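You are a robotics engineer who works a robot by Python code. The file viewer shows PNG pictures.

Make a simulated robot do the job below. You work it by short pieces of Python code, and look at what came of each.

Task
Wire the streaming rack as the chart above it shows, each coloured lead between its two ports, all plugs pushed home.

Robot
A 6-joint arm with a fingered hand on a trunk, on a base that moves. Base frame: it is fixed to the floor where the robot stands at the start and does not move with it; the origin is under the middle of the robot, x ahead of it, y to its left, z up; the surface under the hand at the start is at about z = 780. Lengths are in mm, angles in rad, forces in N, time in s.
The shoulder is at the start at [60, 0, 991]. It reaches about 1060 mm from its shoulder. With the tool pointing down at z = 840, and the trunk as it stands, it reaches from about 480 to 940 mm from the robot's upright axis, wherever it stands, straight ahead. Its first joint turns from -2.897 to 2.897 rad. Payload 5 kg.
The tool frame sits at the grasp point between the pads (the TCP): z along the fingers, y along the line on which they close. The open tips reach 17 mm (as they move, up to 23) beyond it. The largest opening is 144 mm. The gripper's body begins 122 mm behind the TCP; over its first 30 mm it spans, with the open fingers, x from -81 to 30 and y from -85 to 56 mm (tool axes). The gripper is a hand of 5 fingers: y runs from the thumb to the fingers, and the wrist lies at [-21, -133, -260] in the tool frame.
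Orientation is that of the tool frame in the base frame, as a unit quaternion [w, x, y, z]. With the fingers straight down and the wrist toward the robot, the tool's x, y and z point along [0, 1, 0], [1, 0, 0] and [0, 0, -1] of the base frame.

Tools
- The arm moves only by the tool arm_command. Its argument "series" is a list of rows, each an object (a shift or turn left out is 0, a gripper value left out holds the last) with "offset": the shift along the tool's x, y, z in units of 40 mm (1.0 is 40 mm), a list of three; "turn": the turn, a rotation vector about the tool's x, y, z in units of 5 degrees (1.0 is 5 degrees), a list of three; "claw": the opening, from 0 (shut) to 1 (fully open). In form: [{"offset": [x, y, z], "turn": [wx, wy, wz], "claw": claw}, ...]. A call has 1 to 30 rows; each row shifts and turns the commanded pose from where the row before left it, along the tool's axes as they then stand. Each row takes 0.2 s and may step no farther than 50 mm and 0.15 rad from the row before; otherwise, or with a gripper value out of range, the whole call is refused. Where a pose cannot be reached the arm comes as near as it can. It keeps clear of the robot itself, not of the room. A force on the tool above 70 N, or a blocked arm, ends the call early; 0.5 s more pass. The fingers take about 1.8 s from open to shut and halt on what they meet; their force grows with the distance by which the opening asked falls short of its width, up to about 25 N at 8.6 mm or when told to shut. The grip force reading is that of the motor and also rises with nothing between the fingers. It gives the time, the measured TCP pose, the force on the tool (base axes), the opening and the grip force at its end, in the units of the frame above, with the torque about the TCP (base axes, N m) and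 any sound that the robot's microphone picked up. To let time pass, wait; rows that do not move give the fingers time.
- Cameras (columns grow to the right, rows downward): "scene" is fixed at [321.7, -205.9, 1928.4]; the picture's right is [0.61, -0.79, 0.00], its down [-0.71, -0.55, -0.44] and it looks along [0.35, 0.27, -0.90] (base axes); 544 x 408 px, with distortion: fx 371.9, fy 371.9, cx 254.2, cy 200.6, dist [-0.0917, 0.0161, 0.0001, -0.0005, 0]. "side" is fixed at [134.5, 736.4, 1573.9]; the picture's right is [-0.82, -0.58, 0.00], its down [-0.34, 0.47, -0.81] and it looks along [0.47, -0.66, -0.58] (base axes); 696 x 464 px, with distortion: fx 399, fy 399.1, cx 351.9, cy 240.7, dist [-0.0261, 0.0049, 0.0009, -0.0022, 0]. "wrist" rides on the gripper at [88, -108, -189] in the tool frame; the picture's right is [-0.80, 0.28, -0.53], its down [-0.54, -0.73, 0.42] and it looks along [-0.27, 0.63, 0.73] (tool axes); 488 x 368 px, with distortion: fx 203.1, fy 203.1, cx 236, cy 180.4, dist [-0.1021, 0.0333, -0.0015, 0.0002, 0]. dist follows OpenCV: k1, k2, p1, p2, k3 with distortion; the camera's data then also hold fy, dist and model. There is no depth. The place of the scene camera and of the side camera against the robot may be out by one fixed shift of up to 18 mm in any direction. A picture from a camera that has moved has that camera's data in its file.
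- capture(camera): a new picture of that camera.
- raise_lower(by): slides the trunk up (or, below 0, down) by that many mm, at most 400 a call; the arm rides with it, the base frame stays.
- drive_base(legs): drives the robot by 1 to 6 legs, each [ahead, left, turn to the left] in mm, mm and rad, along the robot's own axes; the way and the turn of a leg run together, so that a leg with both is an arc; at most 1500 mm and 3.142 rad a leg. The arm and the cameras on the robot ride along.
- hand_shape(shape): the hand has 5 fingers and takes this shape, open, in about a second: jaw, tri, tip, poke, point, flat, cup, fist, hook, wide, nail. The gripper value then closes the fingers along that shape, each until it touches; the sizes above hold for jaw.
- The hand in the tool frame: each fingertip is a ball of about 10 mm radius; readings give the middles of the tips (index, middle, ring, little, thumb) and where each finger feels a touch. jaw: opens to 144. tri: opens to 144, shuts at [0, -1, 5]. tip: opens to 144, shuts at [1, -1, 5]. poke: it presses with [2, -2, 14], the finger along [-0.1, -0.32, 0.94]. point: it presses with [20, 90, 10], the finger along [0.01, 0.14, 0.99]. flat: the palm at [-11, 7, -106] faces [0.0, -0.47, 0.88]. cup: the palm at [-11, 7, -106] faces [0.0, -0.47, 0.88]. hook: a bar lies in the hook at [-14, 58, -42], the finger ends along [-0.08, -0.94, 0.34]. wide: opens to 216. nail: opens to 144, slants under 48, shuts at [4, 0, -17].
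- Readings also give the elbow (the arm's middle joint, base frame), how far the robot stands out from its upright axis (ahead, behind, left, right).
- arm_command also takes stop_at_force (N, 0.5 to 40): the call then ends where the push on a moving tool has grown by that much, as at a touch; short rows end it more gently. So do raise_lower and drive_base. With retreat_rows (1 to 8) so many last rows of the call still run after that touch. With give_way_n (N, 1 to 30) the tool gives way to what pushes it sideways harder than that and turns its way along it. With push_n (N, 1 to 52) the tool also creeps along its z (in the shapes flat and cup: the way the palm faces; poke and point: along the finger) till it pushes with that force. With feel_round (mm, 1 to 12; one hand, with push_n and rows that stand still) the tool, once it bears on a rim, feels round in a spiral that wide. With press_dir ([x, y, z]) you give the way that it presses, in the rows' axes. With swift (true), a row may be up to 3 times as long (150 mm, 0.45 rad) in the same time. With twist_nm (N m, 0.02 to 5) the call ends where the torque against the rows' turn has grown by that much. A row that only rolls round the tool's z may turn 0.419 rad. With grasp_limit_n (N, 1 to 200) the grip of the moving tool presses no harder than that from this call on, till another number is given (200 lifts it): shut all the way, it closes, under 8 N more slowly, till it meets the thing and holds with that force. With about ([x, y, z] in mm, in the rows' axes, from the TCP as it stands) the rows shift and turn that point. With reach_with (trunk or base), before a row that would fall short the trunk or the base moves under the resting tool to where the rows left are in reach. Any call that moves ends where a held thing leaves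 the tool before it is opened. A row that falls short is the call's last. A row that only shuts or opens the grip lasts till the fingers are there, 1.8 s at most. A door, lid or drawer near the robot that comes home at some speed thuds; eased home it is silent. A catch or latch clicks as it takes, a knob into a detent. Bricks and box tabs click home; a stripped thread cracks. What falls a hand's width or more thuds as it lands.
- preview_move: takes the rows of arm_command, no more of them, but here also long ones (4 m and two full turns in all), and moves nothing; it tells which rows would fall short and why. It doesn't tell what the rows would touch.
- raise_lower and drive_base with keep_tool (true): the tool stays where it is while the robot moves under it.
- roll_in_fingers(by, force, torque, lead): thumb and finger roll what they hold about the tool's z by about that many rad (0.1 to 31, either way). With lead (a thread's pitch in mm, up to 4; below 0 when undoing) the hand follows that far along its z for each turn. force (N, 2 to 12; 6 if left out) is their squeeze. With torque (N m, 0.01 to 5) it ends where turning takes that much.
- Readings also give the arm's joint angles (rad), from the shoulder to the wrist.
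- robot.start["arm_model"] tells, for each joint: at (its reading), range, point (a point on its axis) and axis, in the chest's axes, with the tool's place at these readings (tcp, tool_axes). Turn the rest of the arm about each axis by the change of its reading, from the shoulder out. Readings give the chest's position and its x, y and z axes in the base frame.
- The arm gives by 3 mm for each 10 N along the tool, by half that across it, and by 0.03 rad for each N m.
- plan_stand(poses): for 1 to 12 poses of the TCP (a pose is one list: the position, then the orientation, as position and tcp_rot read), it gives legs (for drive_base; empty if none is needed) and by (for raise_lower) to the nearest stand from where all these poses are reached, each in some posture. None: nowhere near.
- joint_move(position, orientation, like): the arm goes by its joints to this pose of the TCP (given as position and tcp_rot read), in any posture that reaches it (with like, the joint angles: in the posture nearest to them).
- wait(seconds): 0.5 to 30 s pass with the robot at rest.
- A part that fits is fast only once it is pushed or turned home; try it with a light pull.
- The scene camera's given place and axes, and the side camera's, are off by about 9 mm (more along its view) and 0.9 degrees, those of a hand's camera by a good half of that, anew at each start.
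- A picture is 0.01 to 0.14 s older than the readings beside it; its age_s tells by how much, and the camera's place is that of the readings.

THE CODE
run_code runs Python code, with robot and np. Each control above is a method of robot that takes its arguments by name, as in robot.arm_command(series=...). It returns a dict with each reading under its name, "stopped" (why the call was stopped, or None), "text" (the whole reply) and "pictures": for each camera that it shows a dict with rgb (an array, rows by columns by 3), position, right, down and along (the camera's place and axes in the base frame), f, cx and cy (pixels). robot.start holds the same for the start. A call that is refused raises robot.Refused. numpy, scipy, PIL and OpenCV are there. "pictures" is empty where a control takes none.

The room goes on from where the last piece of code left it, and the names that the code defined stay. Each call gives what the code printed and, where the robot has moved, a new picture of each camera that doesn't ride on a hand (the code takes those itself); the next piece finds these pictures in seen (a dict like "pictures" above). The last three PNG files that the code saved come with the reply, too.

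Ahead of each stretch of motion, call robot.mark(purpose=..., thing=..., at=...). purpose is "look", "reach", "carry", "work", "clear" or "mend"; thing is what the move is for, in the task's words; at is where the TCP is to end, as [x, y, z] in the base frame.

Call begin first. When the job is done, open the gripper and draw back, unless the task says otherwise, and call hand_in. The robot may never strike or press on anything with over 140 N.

Request:
begin()

```text
The code runs in /workdir/runs/start0.
time: 0.0
position: [503.6, 192.4, 1141.8]
tcp_rot: [0.0, 0.707, 0.707, 0.0]
contact_force: [0.1, 0.1, -0.6]
torque: [-0.01, -0.01, 0.01]
opening: 143.6
grasp_force: 0.0
shape: jaw
fingertips: [[9.0, 81.7, 5.3], [-16.6, 81.7, 6.2], [-38.9, 83.6, 0.1], [-60.7, 80.7, -26.3], [-0.4, -83.5, 2.8]]
joint angles: [-0.501, -0.265, 0.0, 1.785, -0.682, 1.248, 0.236]
elbow: [9.5, -25.2, 1342.4]
trunk travel left (down, up): [-400.0, 190.0]
robot x, y, heading: [1.4, 0.7, -0.003]
stands out: [611.0, 319.0, 319.0, 319.0]
chest position: [0.4, 1.2, 991.8]
chest axes: [[1.0, 0.0, -0.0003], [0.0, 1.0, -0.0007], [0.0003, 0.0007, 1.0]]
at 0 s; pictures: scene, side
```

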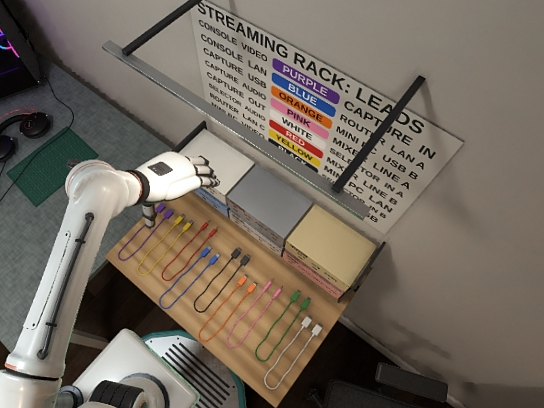

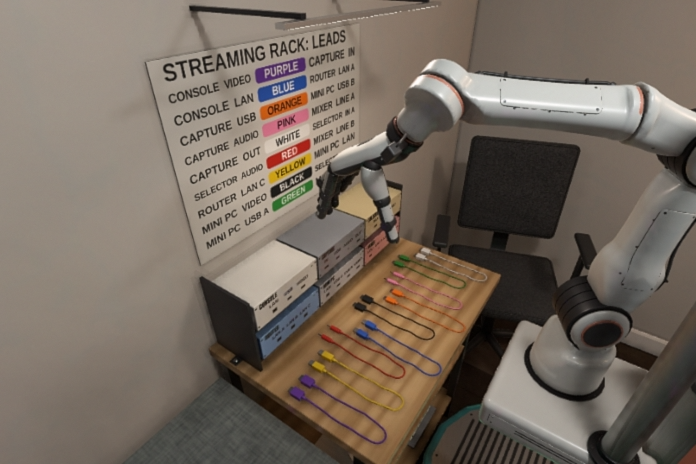

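```python
from PIL import Image
import cv2, json
print(robot.start.keys())
print({k:v for k,v in robot.start.items() if k not in('pictures','text')})
def save(p,name,s=2,box=None):
    im=Image.fromarray(p['rgb'] if isinstance(p,dict) else p)
    if box: im=im.crop(box)
    im=im.resize((int(im.width*s),int(im.height*s)),Image.LANCZOS); im.save(name)
r=robot.capture(camera='wrist'); print(r.keys()); print(r['text'])
w0=r['pictures']['wrist']; print({k:v for k,v in w0.items() if k!='rgb'})
save(w0,'w.png',3)
save(robot.start['pictures']['scene'],'sc.png',3)
save(robot.start['pictures']['side'],'sd.png',2.5)
```

```text
dict_keys(['stopped', 'text', 'time', 'position', 'tcp_rot', 'contact_force', 'torque', 'opening', 'grasp_force', 'shape', 'fingertips', 'joint angles', 'elbow', 'trunk travel left (down, up)', 'robot x, y, heading', 'stands out', 'chest position', 'chest axes', 'pictures', 'arm_model'])
{'stopped': None, 'time': 0.0, 'position': [503.6, 192.4, 1141.8], 'tcp_rot': [0.0, 0.707, 0.707, 0.0], 'contact_force': [0.1, 0.1, -0.6], 'torque': [-0.01, -0.01, 0.01], 'opening': 143.6, 'grasp_force': 0.0, 'shape': 'jaw', 'fingertips': [[9.0, 81.7, 5.3], [-16.6, 81.7, 6.2], [-38.9, 83.6, 0.1], [-60.7, 80.7, -26.3], [-0.4, -83.5, 2.8]], 'joint angles': [-0.501, -0.265, 0.0, 1.785, -0.682, 1.248, 0.236], 'elbow': [9.5, -25.2, 1342.4], 'trunk travel left (down, up)': [-400.0, 190.0], 'robot x, y, heading': [1.4, 0.7, -0.003], 'stands out': [611.0, 319.0, 319.0, 319.0], 'chest position': [0.4, 1.2, 991.8], 'chest axes': [[1.0, 0.0, -0.0003], [0.0, 1.0, -0.0007], [0.0003, 0.0007, 1.0]], 'arm_model': {'at': [-0.50091, -0.26512, 0.0, 1.78634, -0.68242, 1.24843, 0.23544], 'range': [[-2.86234, 2.86234], [-1.46608, 2.05949], [0.0, 0.0], [0.03491, 2.56563], [-2.86234, 2.86234], [-2.86234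, 2.86234], [-3.00197, 3.00197]], 'point': [[59.7, -0.6, -171.4], [59.7, -0.7, 0.3], [35.2, -14.2, 102.7], [11.4, -27.4, 351.9], [124.7, 34.6, 397.5], [369.1, 168.4, 411.6], [411.2, 168.5, 355.7]], 'axis': [[0.0003, 0.0007, -1.0], [-0.4803, 0.8771, 0.0005], [0.0, 0.0, 0.0], [-0.4803, 0.8771, 0.0005], [0.876, 0.4796, 0.0502], [0.1394, 0.8428, -0.52], [0.6019, 0.0013, -0.7986]], 'slides': [False, False, False, False, False, False, False], 'tcp': [502.4, 190.1, 151.4], 'tool_axes': [[-0.0004, 1.0, 0.0013], [1.0, 0.0004, 0.0001], [0.0001, 0.0013, -1.0]]}}
dict_keys(['stopped', 'text', 'taken', 'pictures'])
taken
{'position': array([ 395.2,  278.2, 1328.9]), 'right': array([ 0.2845, -0.7967,  0.5333]), 'down': array([-0.7259, -0.5423, -0.4229]), 'along': array([ 0.6262, -0.2668, -0.7326]), 'f': 203.1, 'cx': 236.0, 'cy': 180.4, 'fy': 203.1, 'dist': array([-0.1021,  0.0333, -0.0015,  0.0002,  0.    ]), 'model': 'radial', 'age_s': 0.029}
at 0 s; pictures: w.png, sc.png, sd.png
```

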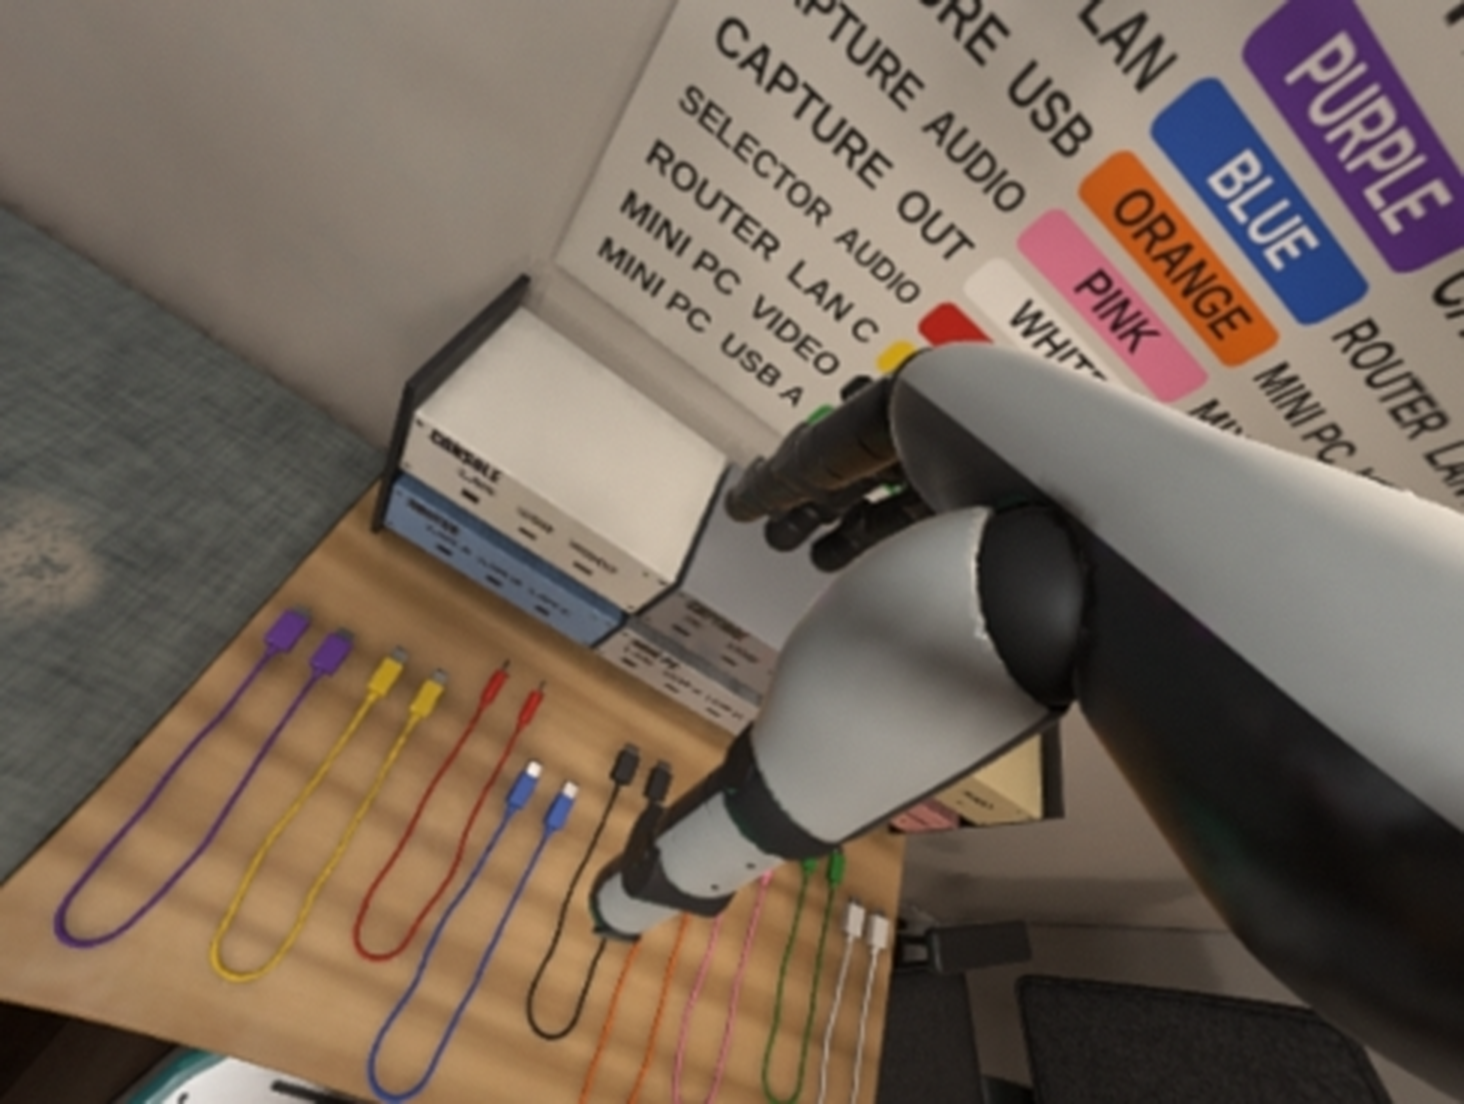

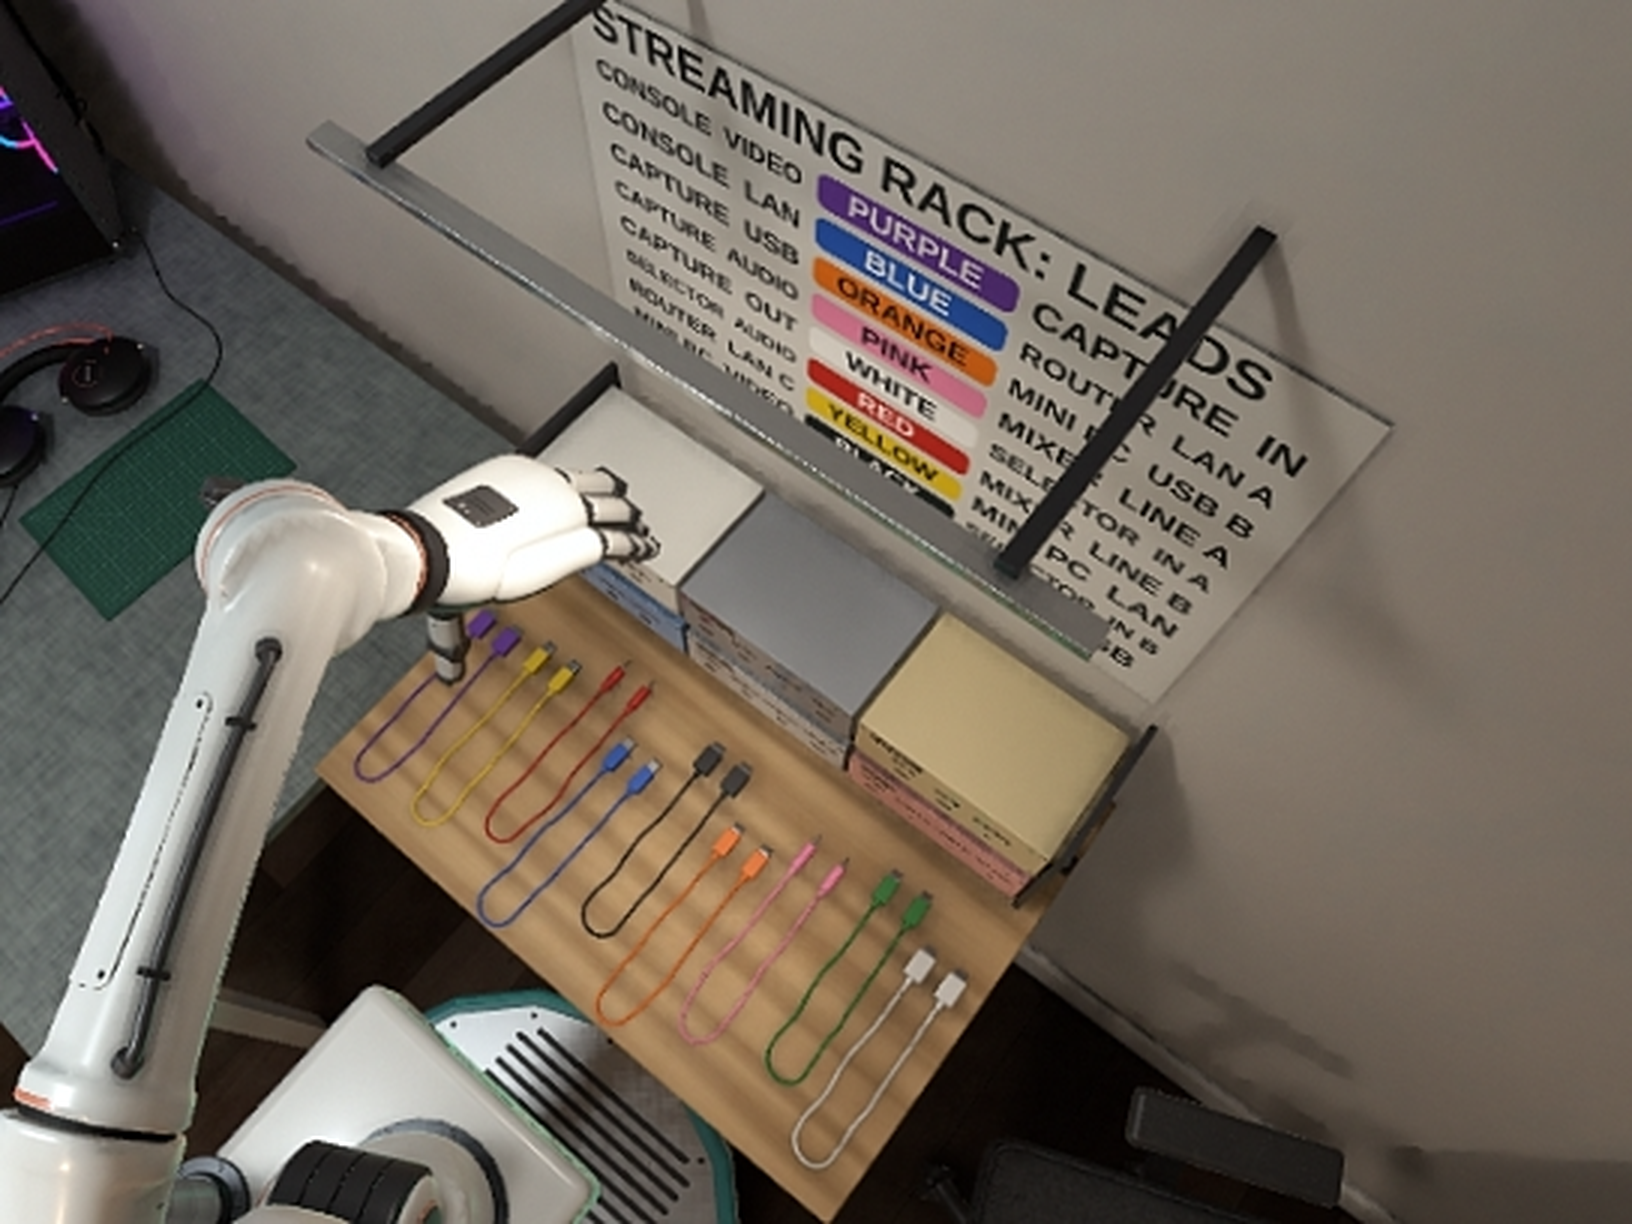

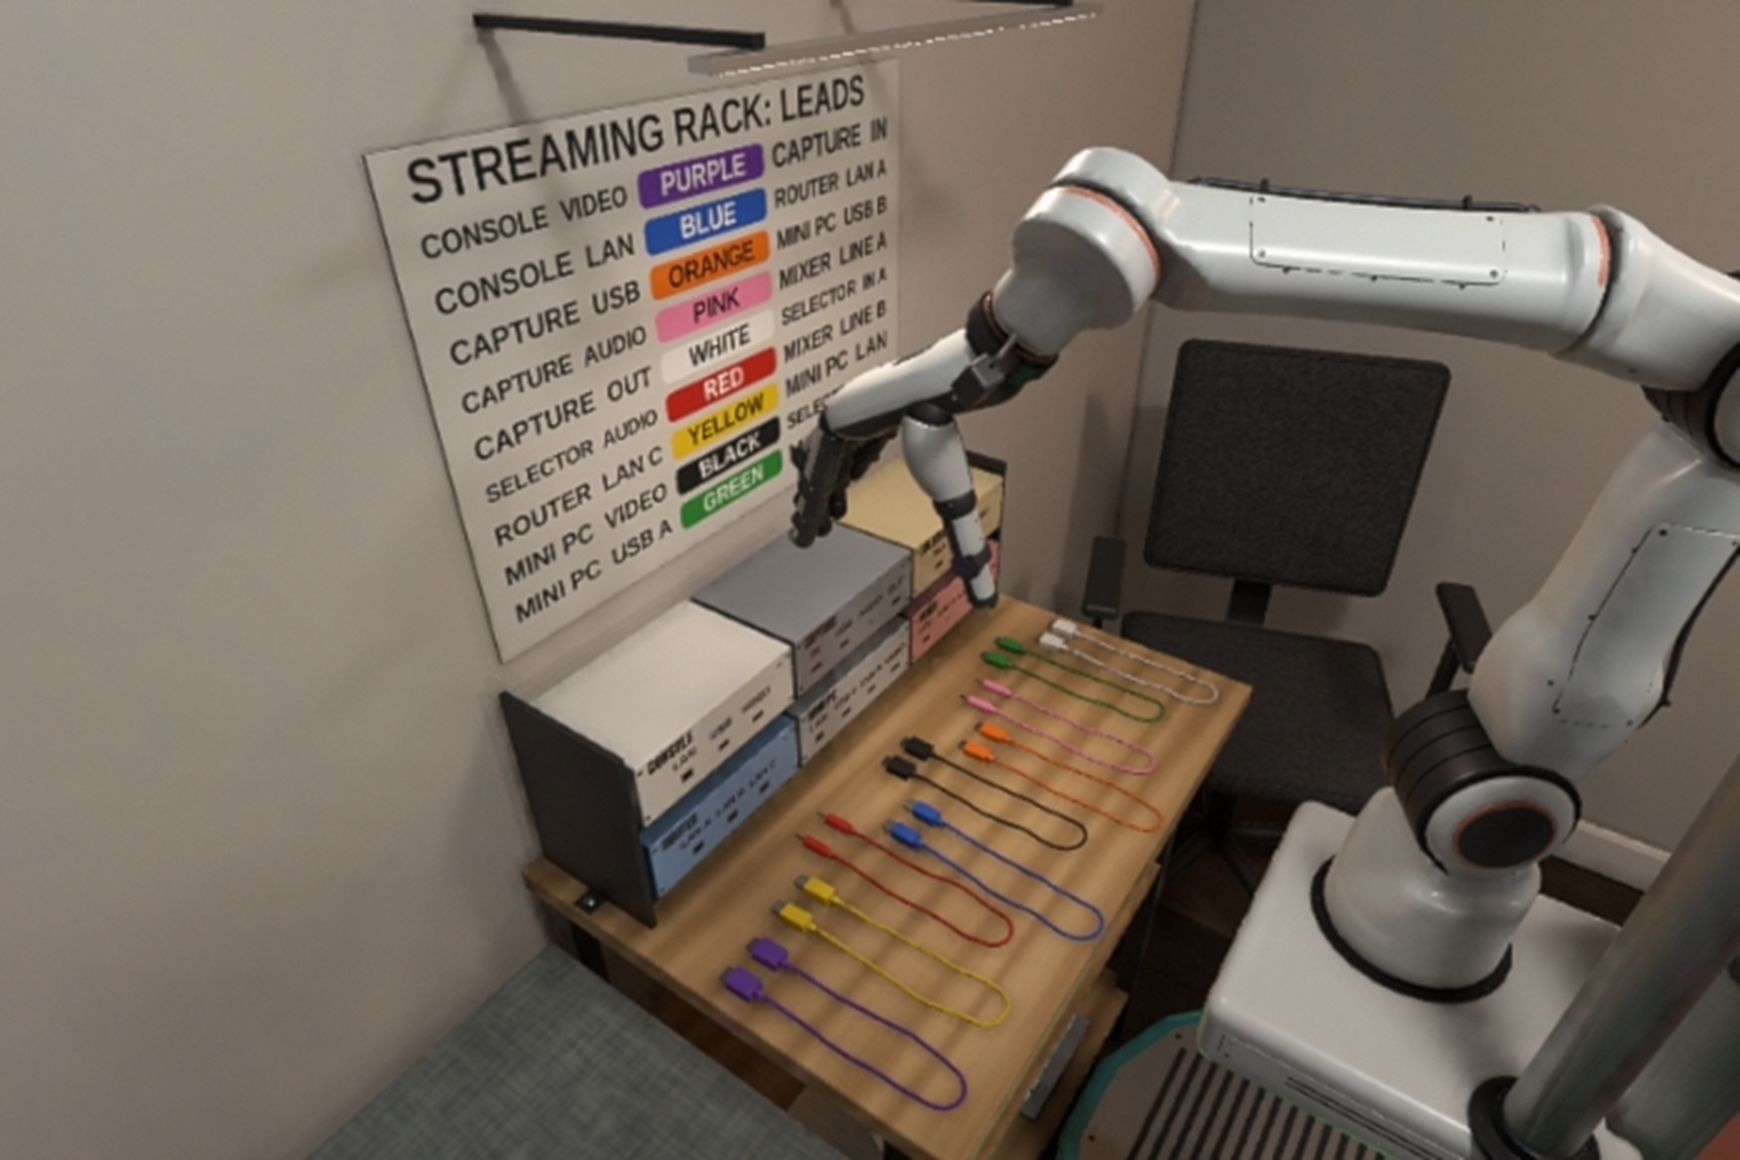

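```python
from scipy.spatial.transform import Rotation as Rot
def avg(cam,n=8):
    ps=[robot.capture(camera=cam)['pictures'][cam] for i in range(n)]
    p=dict(ps[-1]); p['rgb']=np.clip(np.mean([q['rgb'].astype(float) for q in ps],0)+.5,0,255).astype(np.uint8); 
    p['f32']=np.mean([q['rgb'].astype(np.float32) for q in ps],0)
    return p
def K(p): return np.array([[p['f'],0,p['cx']],[0,p.get('fy',p['f']),p['cy']],[0,0,1.]])
def Rc(p): return np.array([p['right'],p['down'],p['along']],float)
def proj(p,X):
    X=np.atleast_2d(np.array(X,float)); c=(X-np.array(p['position']))@Rc(p).T
    x=c[:,0]/c[:,2]; y=c[:,1]/c[:,2]; k1,k2,p1,p2,k3=p['dist']; r2=x*x+y*y
    d=1+k1*r2+k2*r2**2+k3*r2**3
    xd=x*d+2*p1*x*y+p2*(r2+2*x*x); yd=y*d+p1*(r2+2*y*y)+2*p2*x*y
    return np.c_[xd*p['f']+p['cx'],yd*p['fy']+p['cy']]
def ray(p,uv):
    n=cv2.undistortPointsIter(np.array(uv,float).reshape(-1,1,2),K(p),np.array(p['dist'],float),None,None,(3,50,1e-9)).reshape(-1,2)
    d=np.c_[n,np.ones(len(n))]@Rc(p); return d/np.linalg.norm(d,axis=1)[:,None]
def onplane(p,uv,ax,val):
    d=ray(p,uv); o=np.array(p['position']); t=(val-o[ax])/d[:,ax]; return o+d*t[:,None]
def tri(obs):
    A=np.zeros((3,3));b=np.zeros(3)
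    for p,uv in obs:
        d=ray(p,uv)[0];M=np.eye(3)-np.outer(d,d);A+=M;b+=M@np.array(p['position'])
    X=np.linalg.solve(A,b); return X,[np.round(proj(p,X)[0]-uv,1) for p,uv in obs]
np.set_printoptions(precision=2,suppress=True,linewidth=160)
S0=avg('scene');D0=avg('side');W0=avg('wrist')
a=robot.capture(camera='side')['pictures']['side']['rgb'].astype(float)
print((a-D0['f32']).std())
for p in (S0,D0): print({k:v for k,v in p.items() if k not in('rgb','f32')})
save(D0,'a.png',7,(190,190,420,380))
save(S0,'b.png',7,(150,110,400,320))
save(W0,'c.png',7,(110,80,370,290))
```

```text
0.811975729428991
{'position': array([ 321.7, -205.9, 1928.4]), 'right': array([ 0.61, -0.79,  0.  ]), 'down': array([-0.71, -0.55, -0.44]), 'along': array([ 0.35,  0.27, -0.9 ]), 'f': 371.9, 'cx': 254.2, 'cy': 200.6, 'fy': 371.9, 'dist': array([-0.09,  0.02,  0.  , -0.  ,  0.  ]), 'model': 'radial', 'age_s': 0.033}
{'position': array([ 134.5,  736.4, 1573.9]), 'right': array([-0.82, -0.58,  0.  ]), 'down': array([-0.34,  0.47, -0.81]), 'along': array([ 0.47, -0.66, -0.58]), 'f': 399.0, 'cx': 351.9, 'cy': 240.7, 'fy': 399.1, 'dist': array([-0.03,  0.  ,  0.  , -0.  ,  0.  ]), 'model': 'radial', 'age_s': 0.046}
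at 0 s; pictures: a.png, b.png, c.png
```

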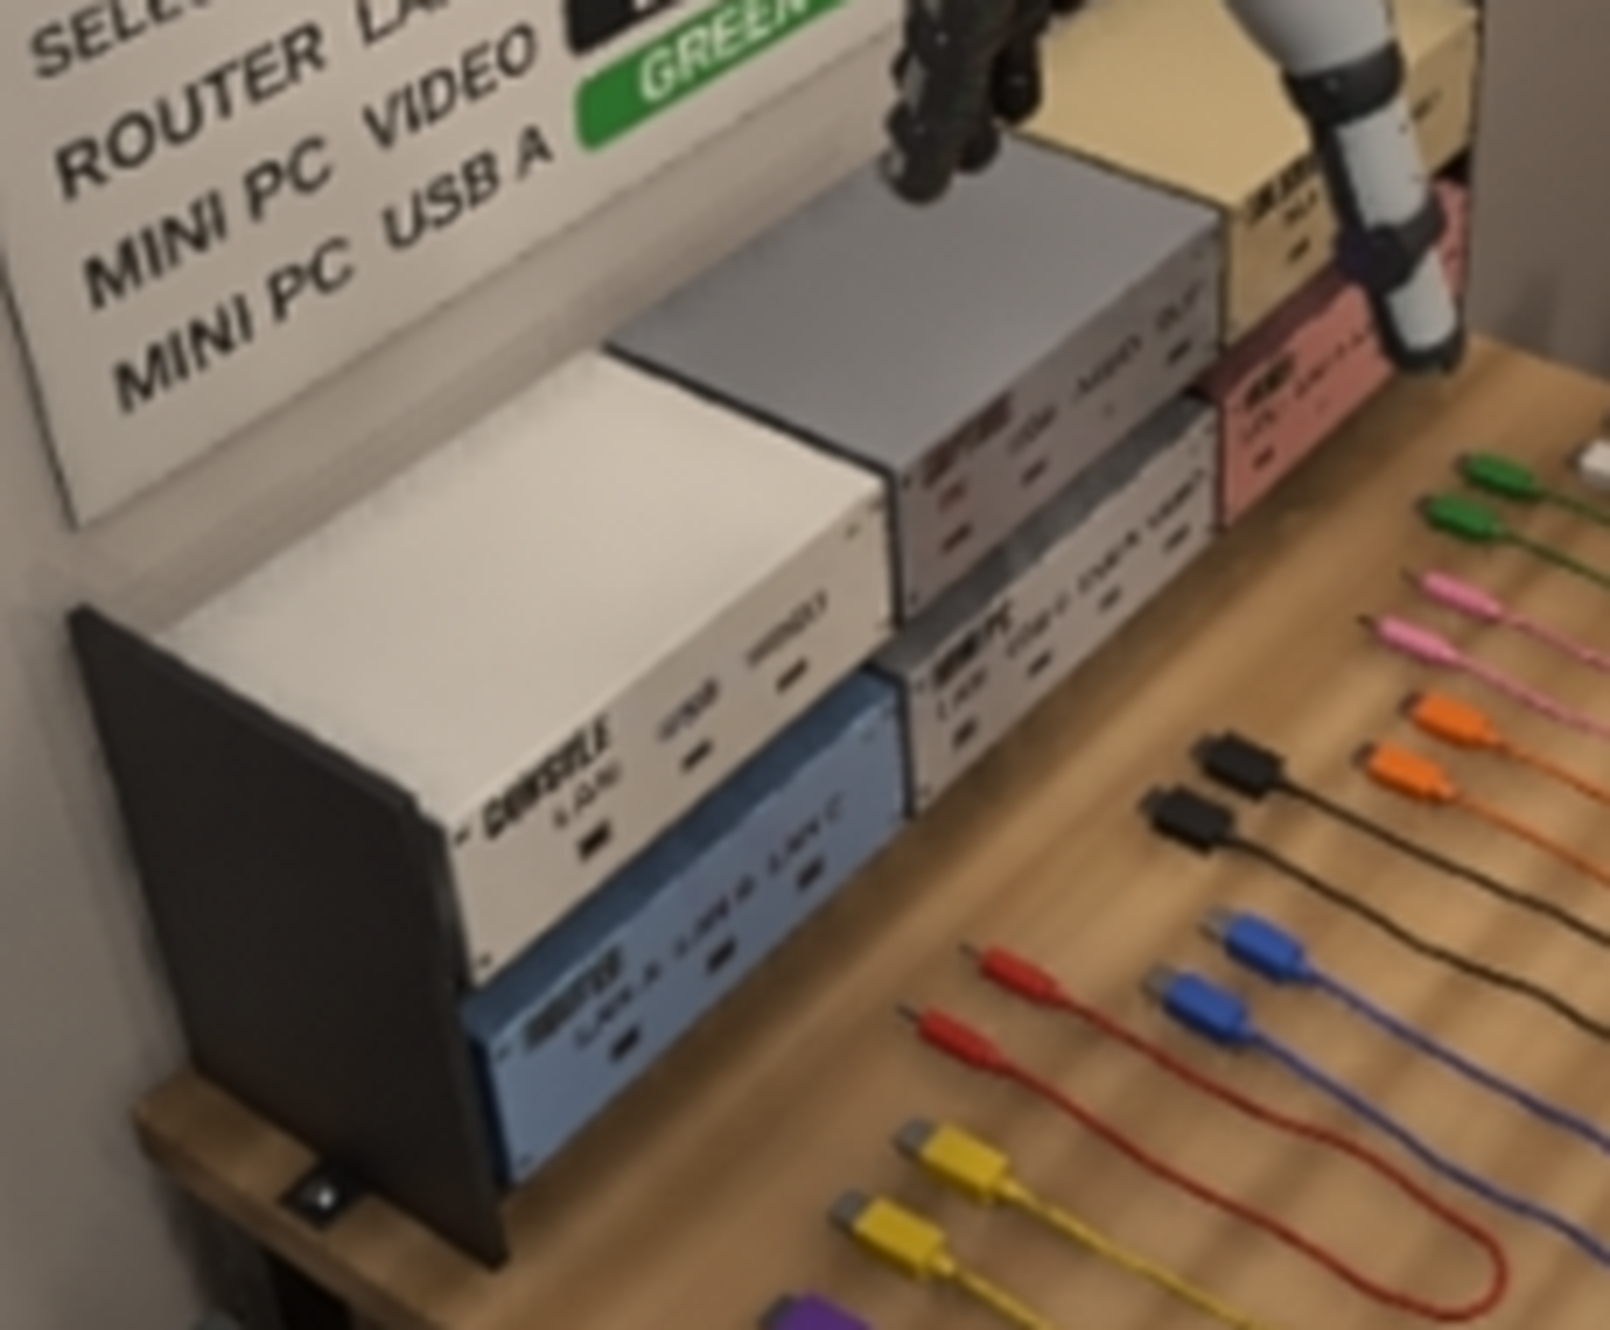

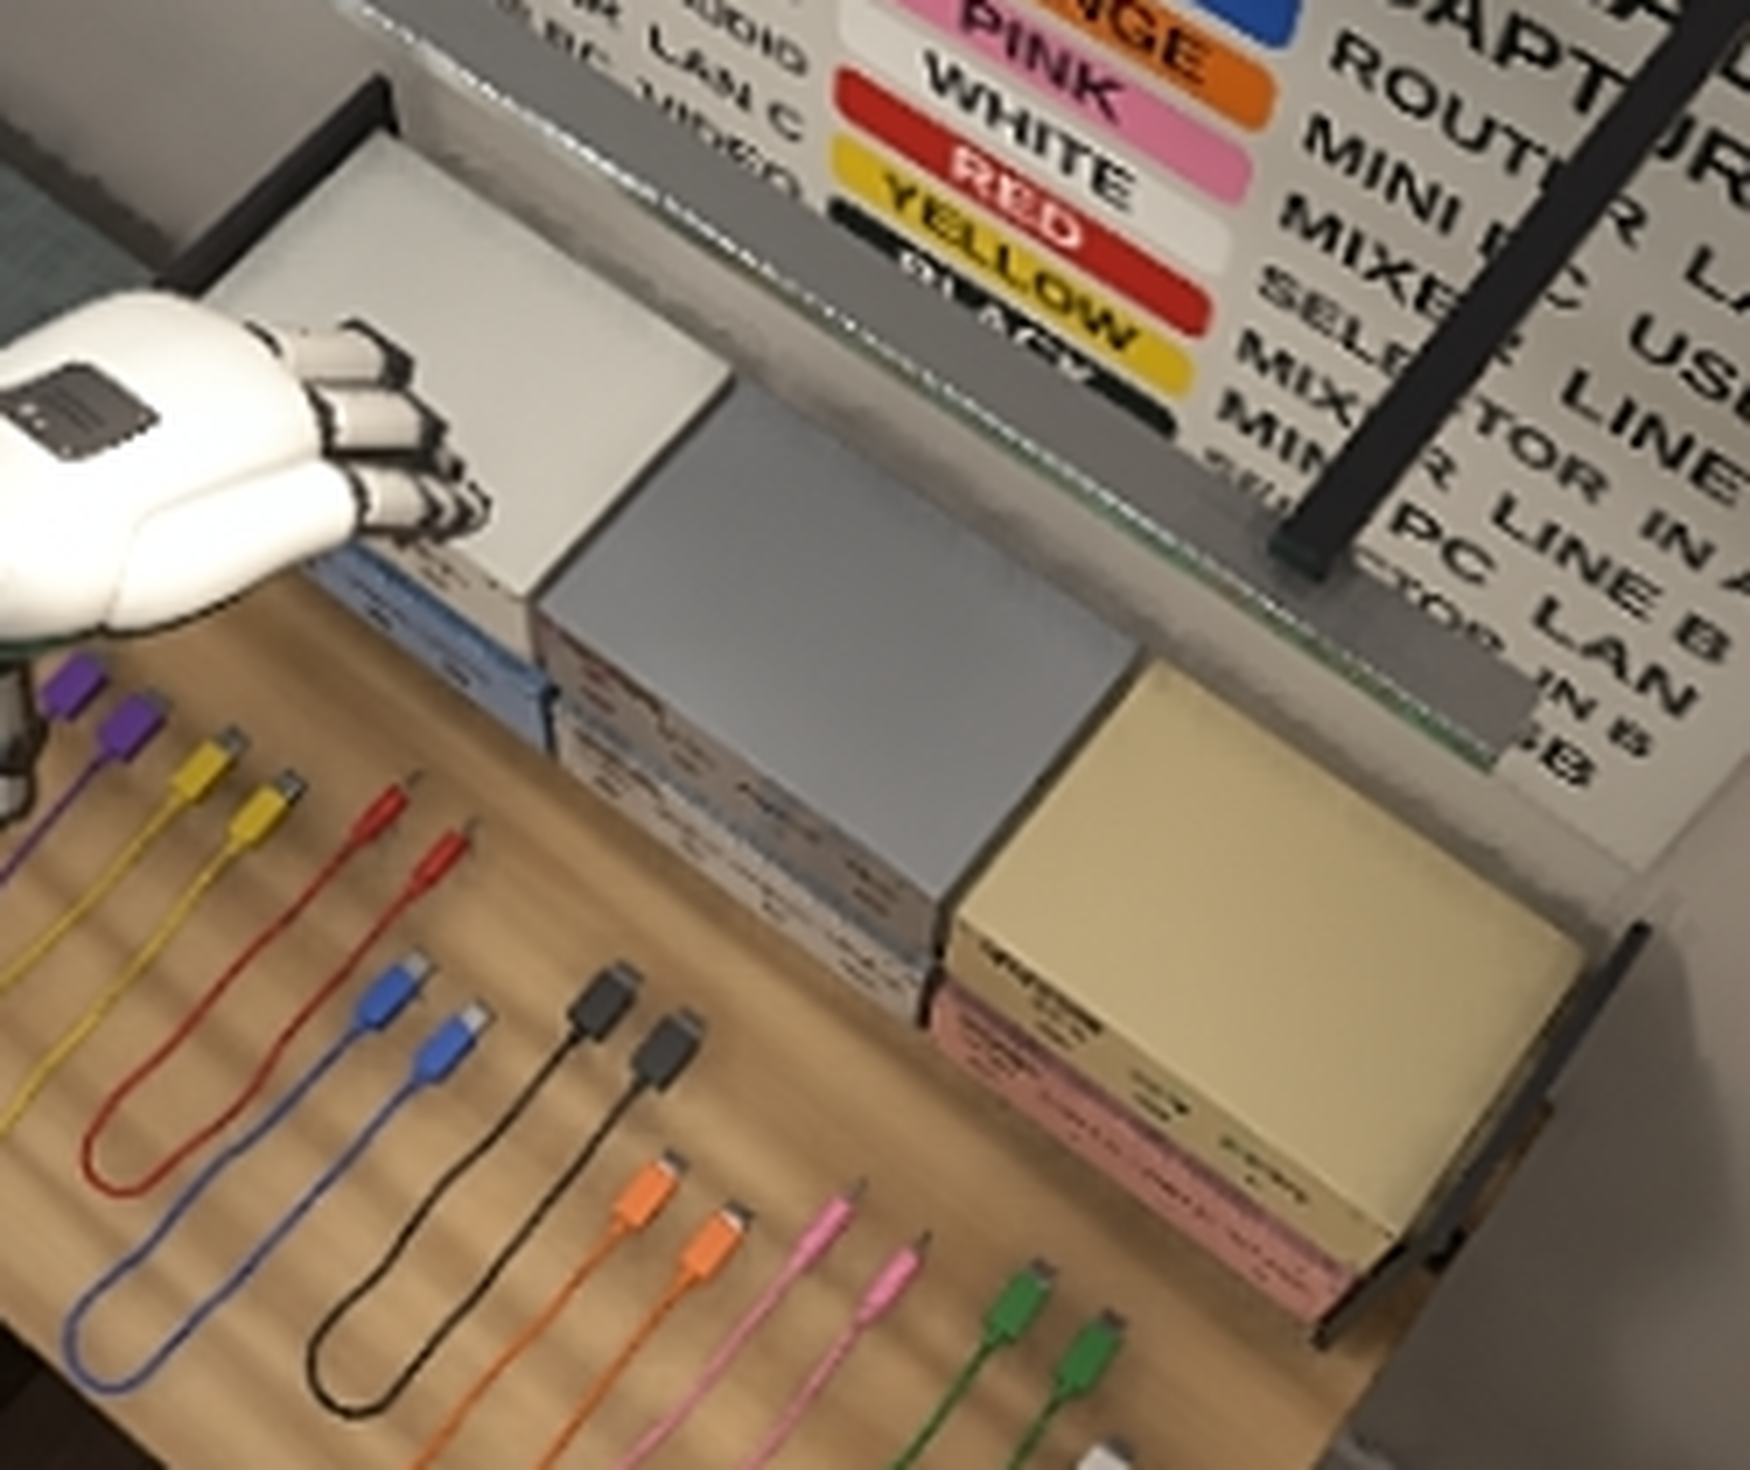

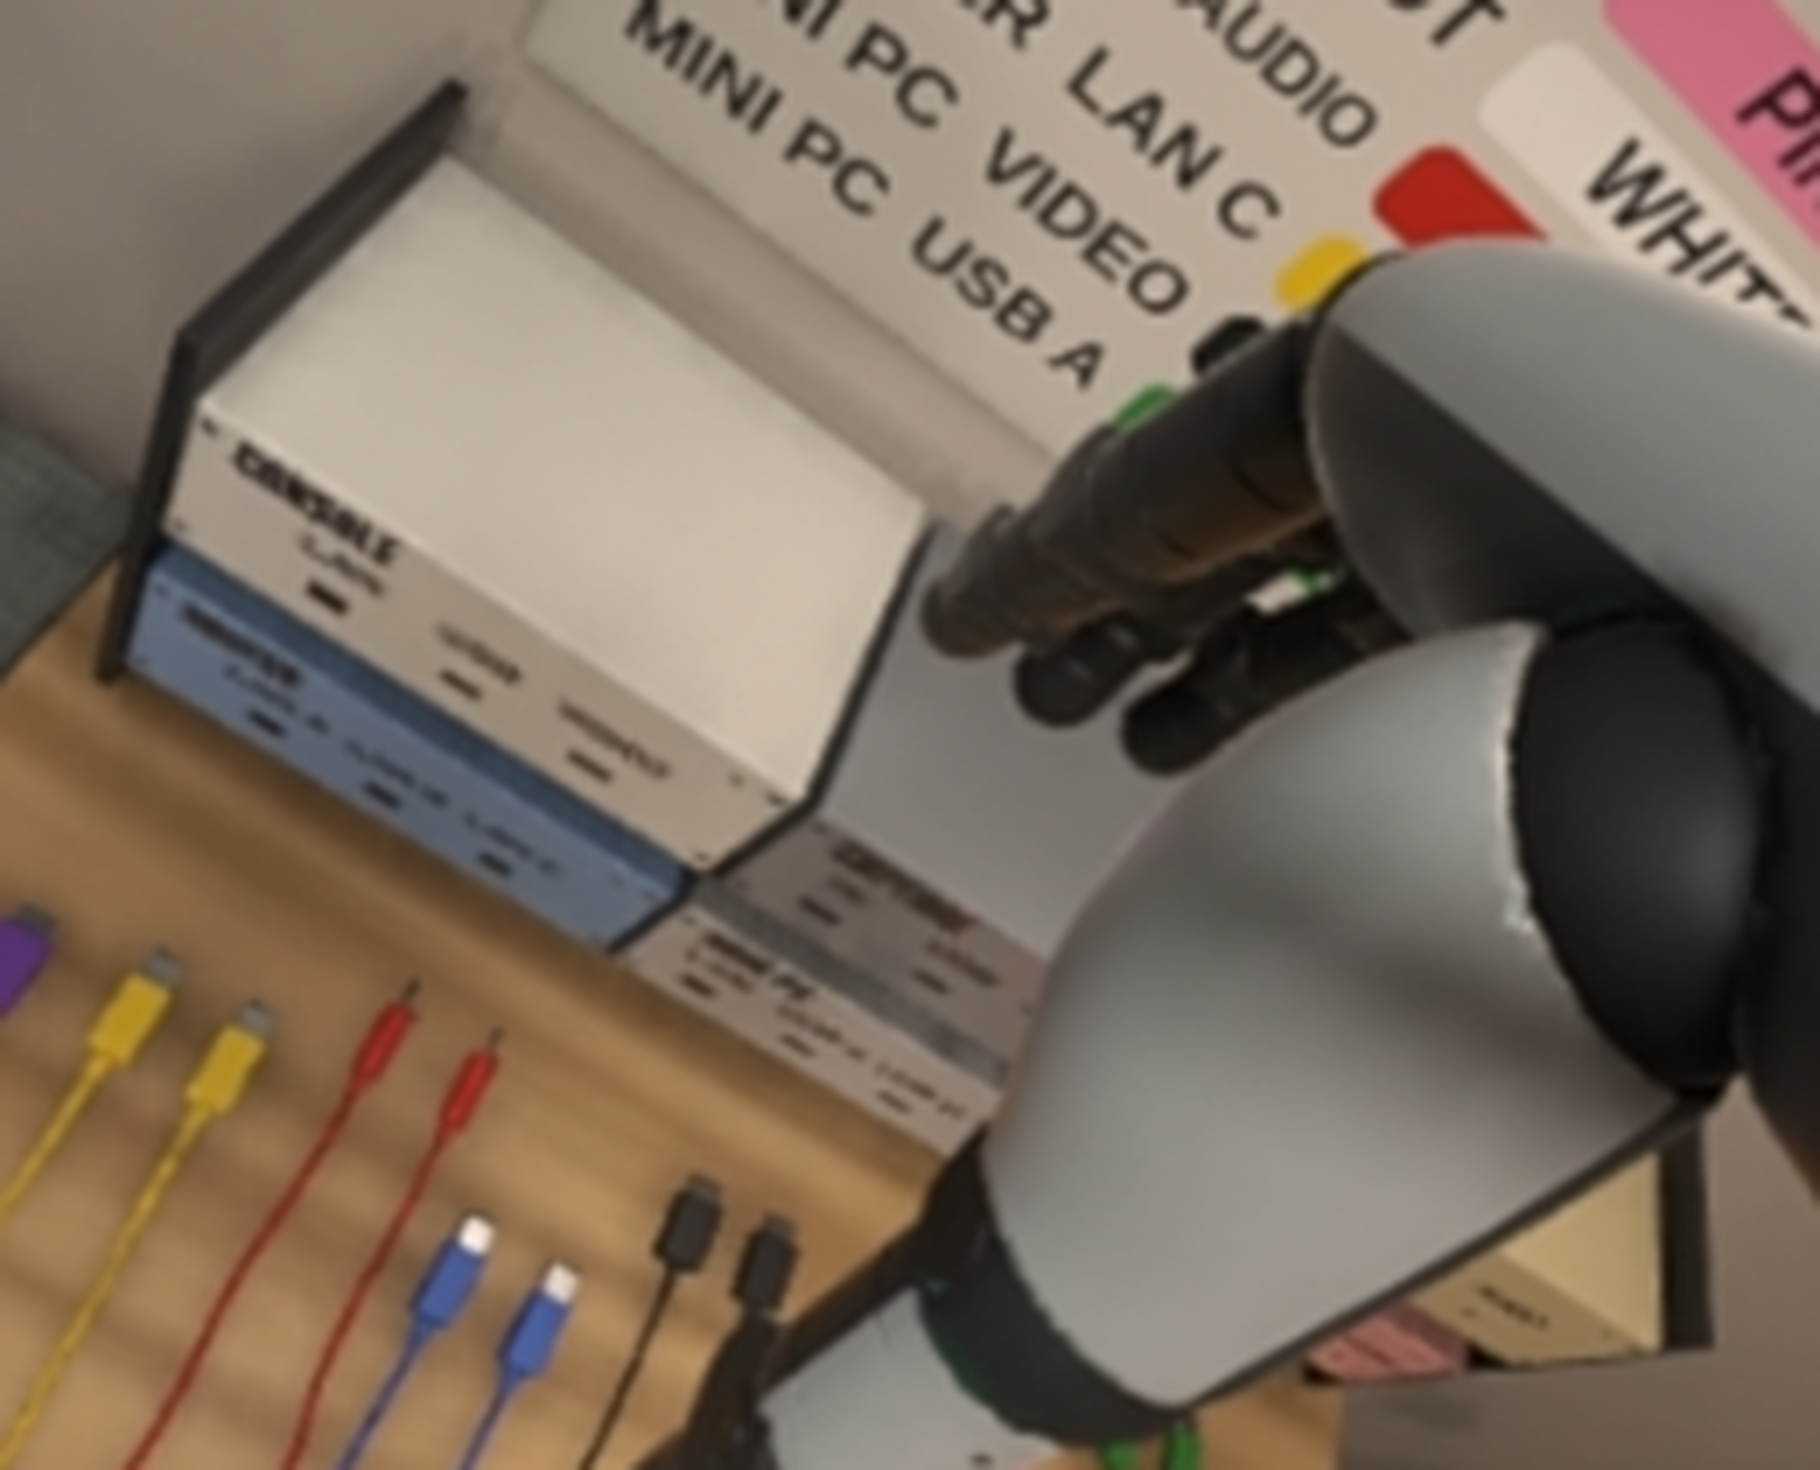

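```python
def cp(xy,o,s=7): return np.array(o)+(np.array(xy,float)+.5)/s-.5
oD,oS,oW=(190,190),(150,110),(110,80)
obs={
'cLAN':dict(D=(594,841),W=(327,597)),
'cUSB':dict(D=(697,756),W=(461,684)),
'cVID':dict(D=(792,676),W=(590,766),S=(437,573)),
'rA':dict(D=(625,1044),W=(266,722)),
'rB':dict(D=(721,955),W=(383,796),S=(380,615)),
'rC':dict(D=(810,874),W=(497,865),S=(462,673)),
'kIN':dict(D=(957,539),W=(820,911),S=(598,702)),
'kUSB':dict(D=(1033,471),W=(931,982)),
'mLAN':dict(D=(964,736),W=(699,988)),
'm2':dict(D=(1040,664),W=(798,1046)),
'm3':dict(D=(1110,599),W=(895,1102)),
'sA':dict(D=(1299,250),S=(1055,1039)),
'sAUD':dict(W=(1469,1313),S=(1256,1178)),
'y1':dict(D=(897,1238),W=(130,1018),S=(203,772)),
'y2':dict(D=(961,1162),W=(226,1068),S=(260,816)),
'r1':dict(D=(955,1038),W=(384,1042),S=(381,813)),
'r2':dict(D=(1017,974),W=(469,1088),S=(442,859)),
'b1':dict(D=(1203,1007),W=(449,1290),S=(389,997)),
'b2':dict(D=(1262,946),W=(537,1337),S=(445,1047)),
'k1':dict(D=(1190,818),W=(689,1232),S=(602,1004)),
'k2':dict(D=(1240,764),W=(766,1270),S=(665,1052)),
'consTR':dict(D=(885,478),W=(803,797),S=(527,597)),
'consBackR':dict(D=(597,349),W=(927,510),S=(730,368)),
'consTL':dict(D=(444,830),W=(201,405)),
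'consBackL':dict(W=(449,154),S=(383,135)),
'selTL':dict(D=(1230,205),S=(957,910)),
'selTR':dict(D=(1478,12),S=(1400,1235),W=(1660,1345)),
'plateBot':dict(D=(500,1265),W=(105,685)),
}
cams=dict(D=D0,S=S0,W=W0); org=dict(D=oD,S=oS,W=oW)
for k,v in obs.items():
    X,e=tri([(cams[c],cp(xy,org[c])) for c,xy in v.items()]); print(k,X,list(v),e)
```

```text
cLAN [641.97 318.54 933.4 ] ['D', 'W'] [array([0., 0.]), array([ 0. , -0.1])]
cUSB [642.46 269.91 932.2 ] ['D', 'W'] [array([0.1, 0.1]), array([ 0.1, -0.2])]
cVID [651.95 217.35 922.95] ['D', 'W', 'S'] [array([-1.2,  0.4]), array([ 1.7, -0.8]), array([-0.9,  1.4])]
rA [642.88 318.7  837.04] ['D', 'W'] [array([-0.1, -0.1]), array([-0. ,  0.1])]
rB [651.29 266.12 826.43] ['D', 'W', 'S'] [array([-1. ,  0.5]), array([ 1.8, -0.4]), array([-1. ,  0.9])]
rC [652.78 216.1  823.95] ['D', 'W', 'S'] [array([-0.9,  0.5]), array([ 1.6, -0.6]), array([-0.9,  1. ])]
kIN [650.48 123.51 922.24] ['D', 'W', 'S'] [array([-0.2,  0.4]), array([ 0.8, -0.7]), array([-0.4,  0.6])]
kUSB [647.2   77.12 925.91] ['D', 'W'] [array([0.8, 0.4]), array([ 0.2, -0.9])]
mLAN [647.28 125.91 827.83] ['D', 'W'] [array([0.5, 0.2]), array([ 0.1, -0.5])]
m2 [645.65  78.76 831.42] ['D', 'W'] [array([0.5, 0.2]), array([ 0.1, -0.6])]
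m3 [647.28  28.25 829.22] ['D', 'W'] [array([0.7, 0.2]), array([ 0.1, -0.7])]
sA [ 651.2  -114.58  922.16] ['D', 'S'] [array([0.5, 0.2]), array([ 0.2, -0.5])]
sAUD [ 645.42 -211.49  928.29] ['W', 'S'] [array([ 0.2, -1.3]), array([-0.5,  1.3])]
y1 [547.99 297.77 781.17] ['D', 'W', 'S'] [array([-1.1,  0.4]), array([ 2.2, -0.7]), array([-1.4,  1. ])]
y2 [548.73 260.45 781.65] ['D', 'W', 'S'] [array([-0.8,  0.5]), array([ 2. , -0.8]), array([-1.2,  0.9])]
r1 [586.3  216.04 779.05] ['D', 'W', 'S'] [array([-0.6,  0.5]), array([ 1.5, -0.9]), array([-1. ,  0.9])]
r2 [586.79 178.11 778.28] ['D', 'W', 'S'] [array([-0.6,  0.5]), array([ 1.5, -0.9]), array([-0.9,  0.9])]
b1 [518.12 152.15 781.01] ['D', 'W', 'S'] [array([0.1, 0.5]), array([ 1.7, -2.1]), array([-1.2,  1.2])]
b2 [516.05 115.35 782.82] ['D', 'W', 'S'] [array([0.2, 0.4]), array([ 1.3, -2. ]), array([-1. ,  1.2])]
k1 [578.2   72.54 779.06] ['D', 'W', 'S'] [array([0.2, 0.5]), array([ 1. , -1.5]), array([-0.7,  0.9])]
k2 [578.57  35.24 779.39] ['D', 'W', 'S'] [array([0.3, 0.4]), array([ 0.8, -1.4]), array([-0.6,  0.8])]
consTR [652.22 160.45 972.66] ['D', 'W', 'S'] [array([-0.6,  0.6]), array([ 1.4, -0.5]), array([-0.6,  0.7])]
consBackR [790.89 161.23 974.35] ['D', 'W', 'S'] [array([-0.9, -0.3]), array([0.3, 0.2]), array([-0.2,  0.6])]
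consTL [642.9  372.34 981.33] ['D', 'W'] [array([0.2, 0.1]), array([ 0.1, -0.2])]
consBackL [803.11 373.82 963.07] ['W', 'S'] [array([0.4, 1.7]), array([-0.5, -1.2])]
selTL [652.49 -59.51 973.43] ['D', 'S'] [array([0., 0.]), array([ 0., -0.])]
selTR [ 648.47 -264.82  975.35] ['D', 'S', 'W'] [array([ 1.9, -1. ]), array([-0., -0.]), array([-1.8, -1.9])]
plateBot [649.48 380.52 779.7 ] ['D', 'W'] [array([-0., -0.]), array([-0., -0.])]
at 0 s; pictures: none, as the robot has not moved
```

```python
from scipy.optimize import least_squares
def adj(p,d):
    q=dict(p); R=Rot.from_rotvec(d[3:6]).as_matrix(); q['position']=np.array(p['position'])+d[:3]
    for k in('right','down','along'): q[k]=R@np.array(p[k])
    return q
names=list(obs)
X0=np.array([tri([(cams[c],cp(xy,org[c])) for c,xy in obs[k].items()])[0] for k in names])
def res(v):
    cs={c:adj(cams[c],v[6*i:6*i+6]) for i,c in enumerate('DSW')}
    X=v[18:].reshape(-1,3); r=[]
    for k,x in zip(names,X):
        for c,xy in obs[k].items(): r+=list((proj(cs[c],x)[0]-cp(xy,org[c]))/0.4)
    for i,(sp,sr) in enumerate([(12,.012),(12,.012),(3.5,.006)]):
        r+=list(v[6*i:6*i+3]/sp)+list(v[6*i+3:6*i+6]/sr)
    return np.array(r)
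sol=least_squares(res,np.r_[np.zeros(18),X0.ravel()],loss='soft_l1'); v=sol.x
print(v[:18].reshape(3,6)*[1,1,1,57,57,57])
for k,x in zip(names,v[18:].reshape(-1,3)): print(k,x)
dD,dS,dW=v[:6],v[6:12],v[12:18]
def rect(p,o,u,w,nu,nw,s):
    # o: top-left 3D point, u,w unit dirs for columns, rows; size mm; s px/mm
    U,V=np.meshgrid((np.arange(int(nu*s))+.5)/s,(np.arange(int(nw*s))+.5)/s)
    X=np.array(o)+U[...,None]*np.array(u)+V[...,None]*np.array(w)
    uv=proj(p,X.reshape(-1,3)).reshape(*U.shape,2).astype(np.float32)
    bad=((X-p['position'])@p['along'])<1; uv[bad]=-99
    return cv2.remap(p['rgb'],uv[...,0],uv[...,1],cv2.INTER_CUBIC)
def top(p,z=786,x0=680,x1=300,y0=440,y1=-340,s=2,grid=50):
    im=rect(p,[x0,y0,z],[0,-1,0],[-1,0,0],y0-y1,x0-x1,s).copy()
    if grid:
        for y in range(int(np.ceil(y1/grid))*grid,int(y0),grid):
            c=int((y0-y)*s); cv2.line(im,(c,0),(c,10),(0,255,255),1); cv2.putText(im,str(y),(c+2,22),0,.45,(0,255,255),1)
        for x in range(int(np.ceil(x1/grid))*grid,int(x0),grid):
            c=int((x0-x)*s); cv2.line(im,(0,c),(10,c),(0,255,255),1); cv2.putText(im,str(x),(12,c+4),0,.45,(0,255,255),1)
    return im
def face(p,x=648,y0=390,y1=-290,z0=990,z1=770,s=2.4,grid=50):
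    im=rect(p,[x,y0,z0],[0,-1,0],[0,0,-1],y0-y1,z0-z1,s).copy()
    if grid:
        for y in range(int(np.ceil(y1/grid))*grid,int(y0),grid):
            c=int((y0-y)*s); cv2.line(im,(c,0),(c,10),(0,255,255),1); cv2.putText(im,str(y),(c+2,22),0,.45,(0,255,255),1)
        for z in range(int(np.ceil(z1/grid))*grid,int(z0),grid):
            c=int((z0-z)*s); cv2.line(im,(0,c),(10,c),(0,255,255),1); cv2.putText(im,str(z),(12,c+4),0,.45,(0,255,255),1)
    return im
S1,D1,W1=adj(S0,dS),adj(D0,dD),adj(W0,dW)
Image.fromarray(np.vstack([top(S1),top(D1)])).save('a.png')
Image.fromarray(np.vstack([face(S1),face(D1),face(W1)])).save('b.png')
Image.fromarray(top(W1,x0=620,x1=470,y0=420,y1=0,s=4,grid=20)).save('c.png')
```

```text
[[ -2.56   9.47  -1.48  -0.34  -0.35  -0.72]
 [-10.54   9.39  -1.63   0.03  -0.1    0.5 ]
 [  0.92  -1.35   0.26   0.17   0.22   0.1 ]]
cLAN [637.69 318.2  938.26]
cUSB [637.16 270.22 938.25]
cVID [637.09 222.64 938.75]
rA [638.16 318.59 843.34]
rB [637.28 270.41 844.26]
rC [638.47 221.61 842.25]
kIN [636.02 131.51 938.52]
kUSB [635.35  84.95 940.14]
mLAN [638.36 130.22 840.03]
m2 [635.5   85.   845.38]
m3 [635.57  37.08 845.46]
sA [ 635.26 -103.45  938.18]
sAUD [ 636.35 -198.02  936.65]
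y1 [537.86 301.27 796.17]
y2 [538.52 264.69 797.16]
r1 [574.68 221.26 796.12]
r2 [574.98 184.2  795.71]
b1 [508.47 158.38 796.05]
b2 [506.42 122.14 797.7 ]
k1 [566.71  80.74 796.09]
k2 [567.16  44.14 796.25]
consTR [637.23 167.73 988.05]
consBackR [771.21 168.48 990.59]
consTL [639.71 371.49 984.61]
consBackL [775.03 369.67 989.55]
selTL [636.67 -49.12 988.11]
selTR [ 636.2  -251.32  986.55]
plateBot [645.12 380.04 786.37]
at 0 s; pictures: a.png, b.png, c.png
```

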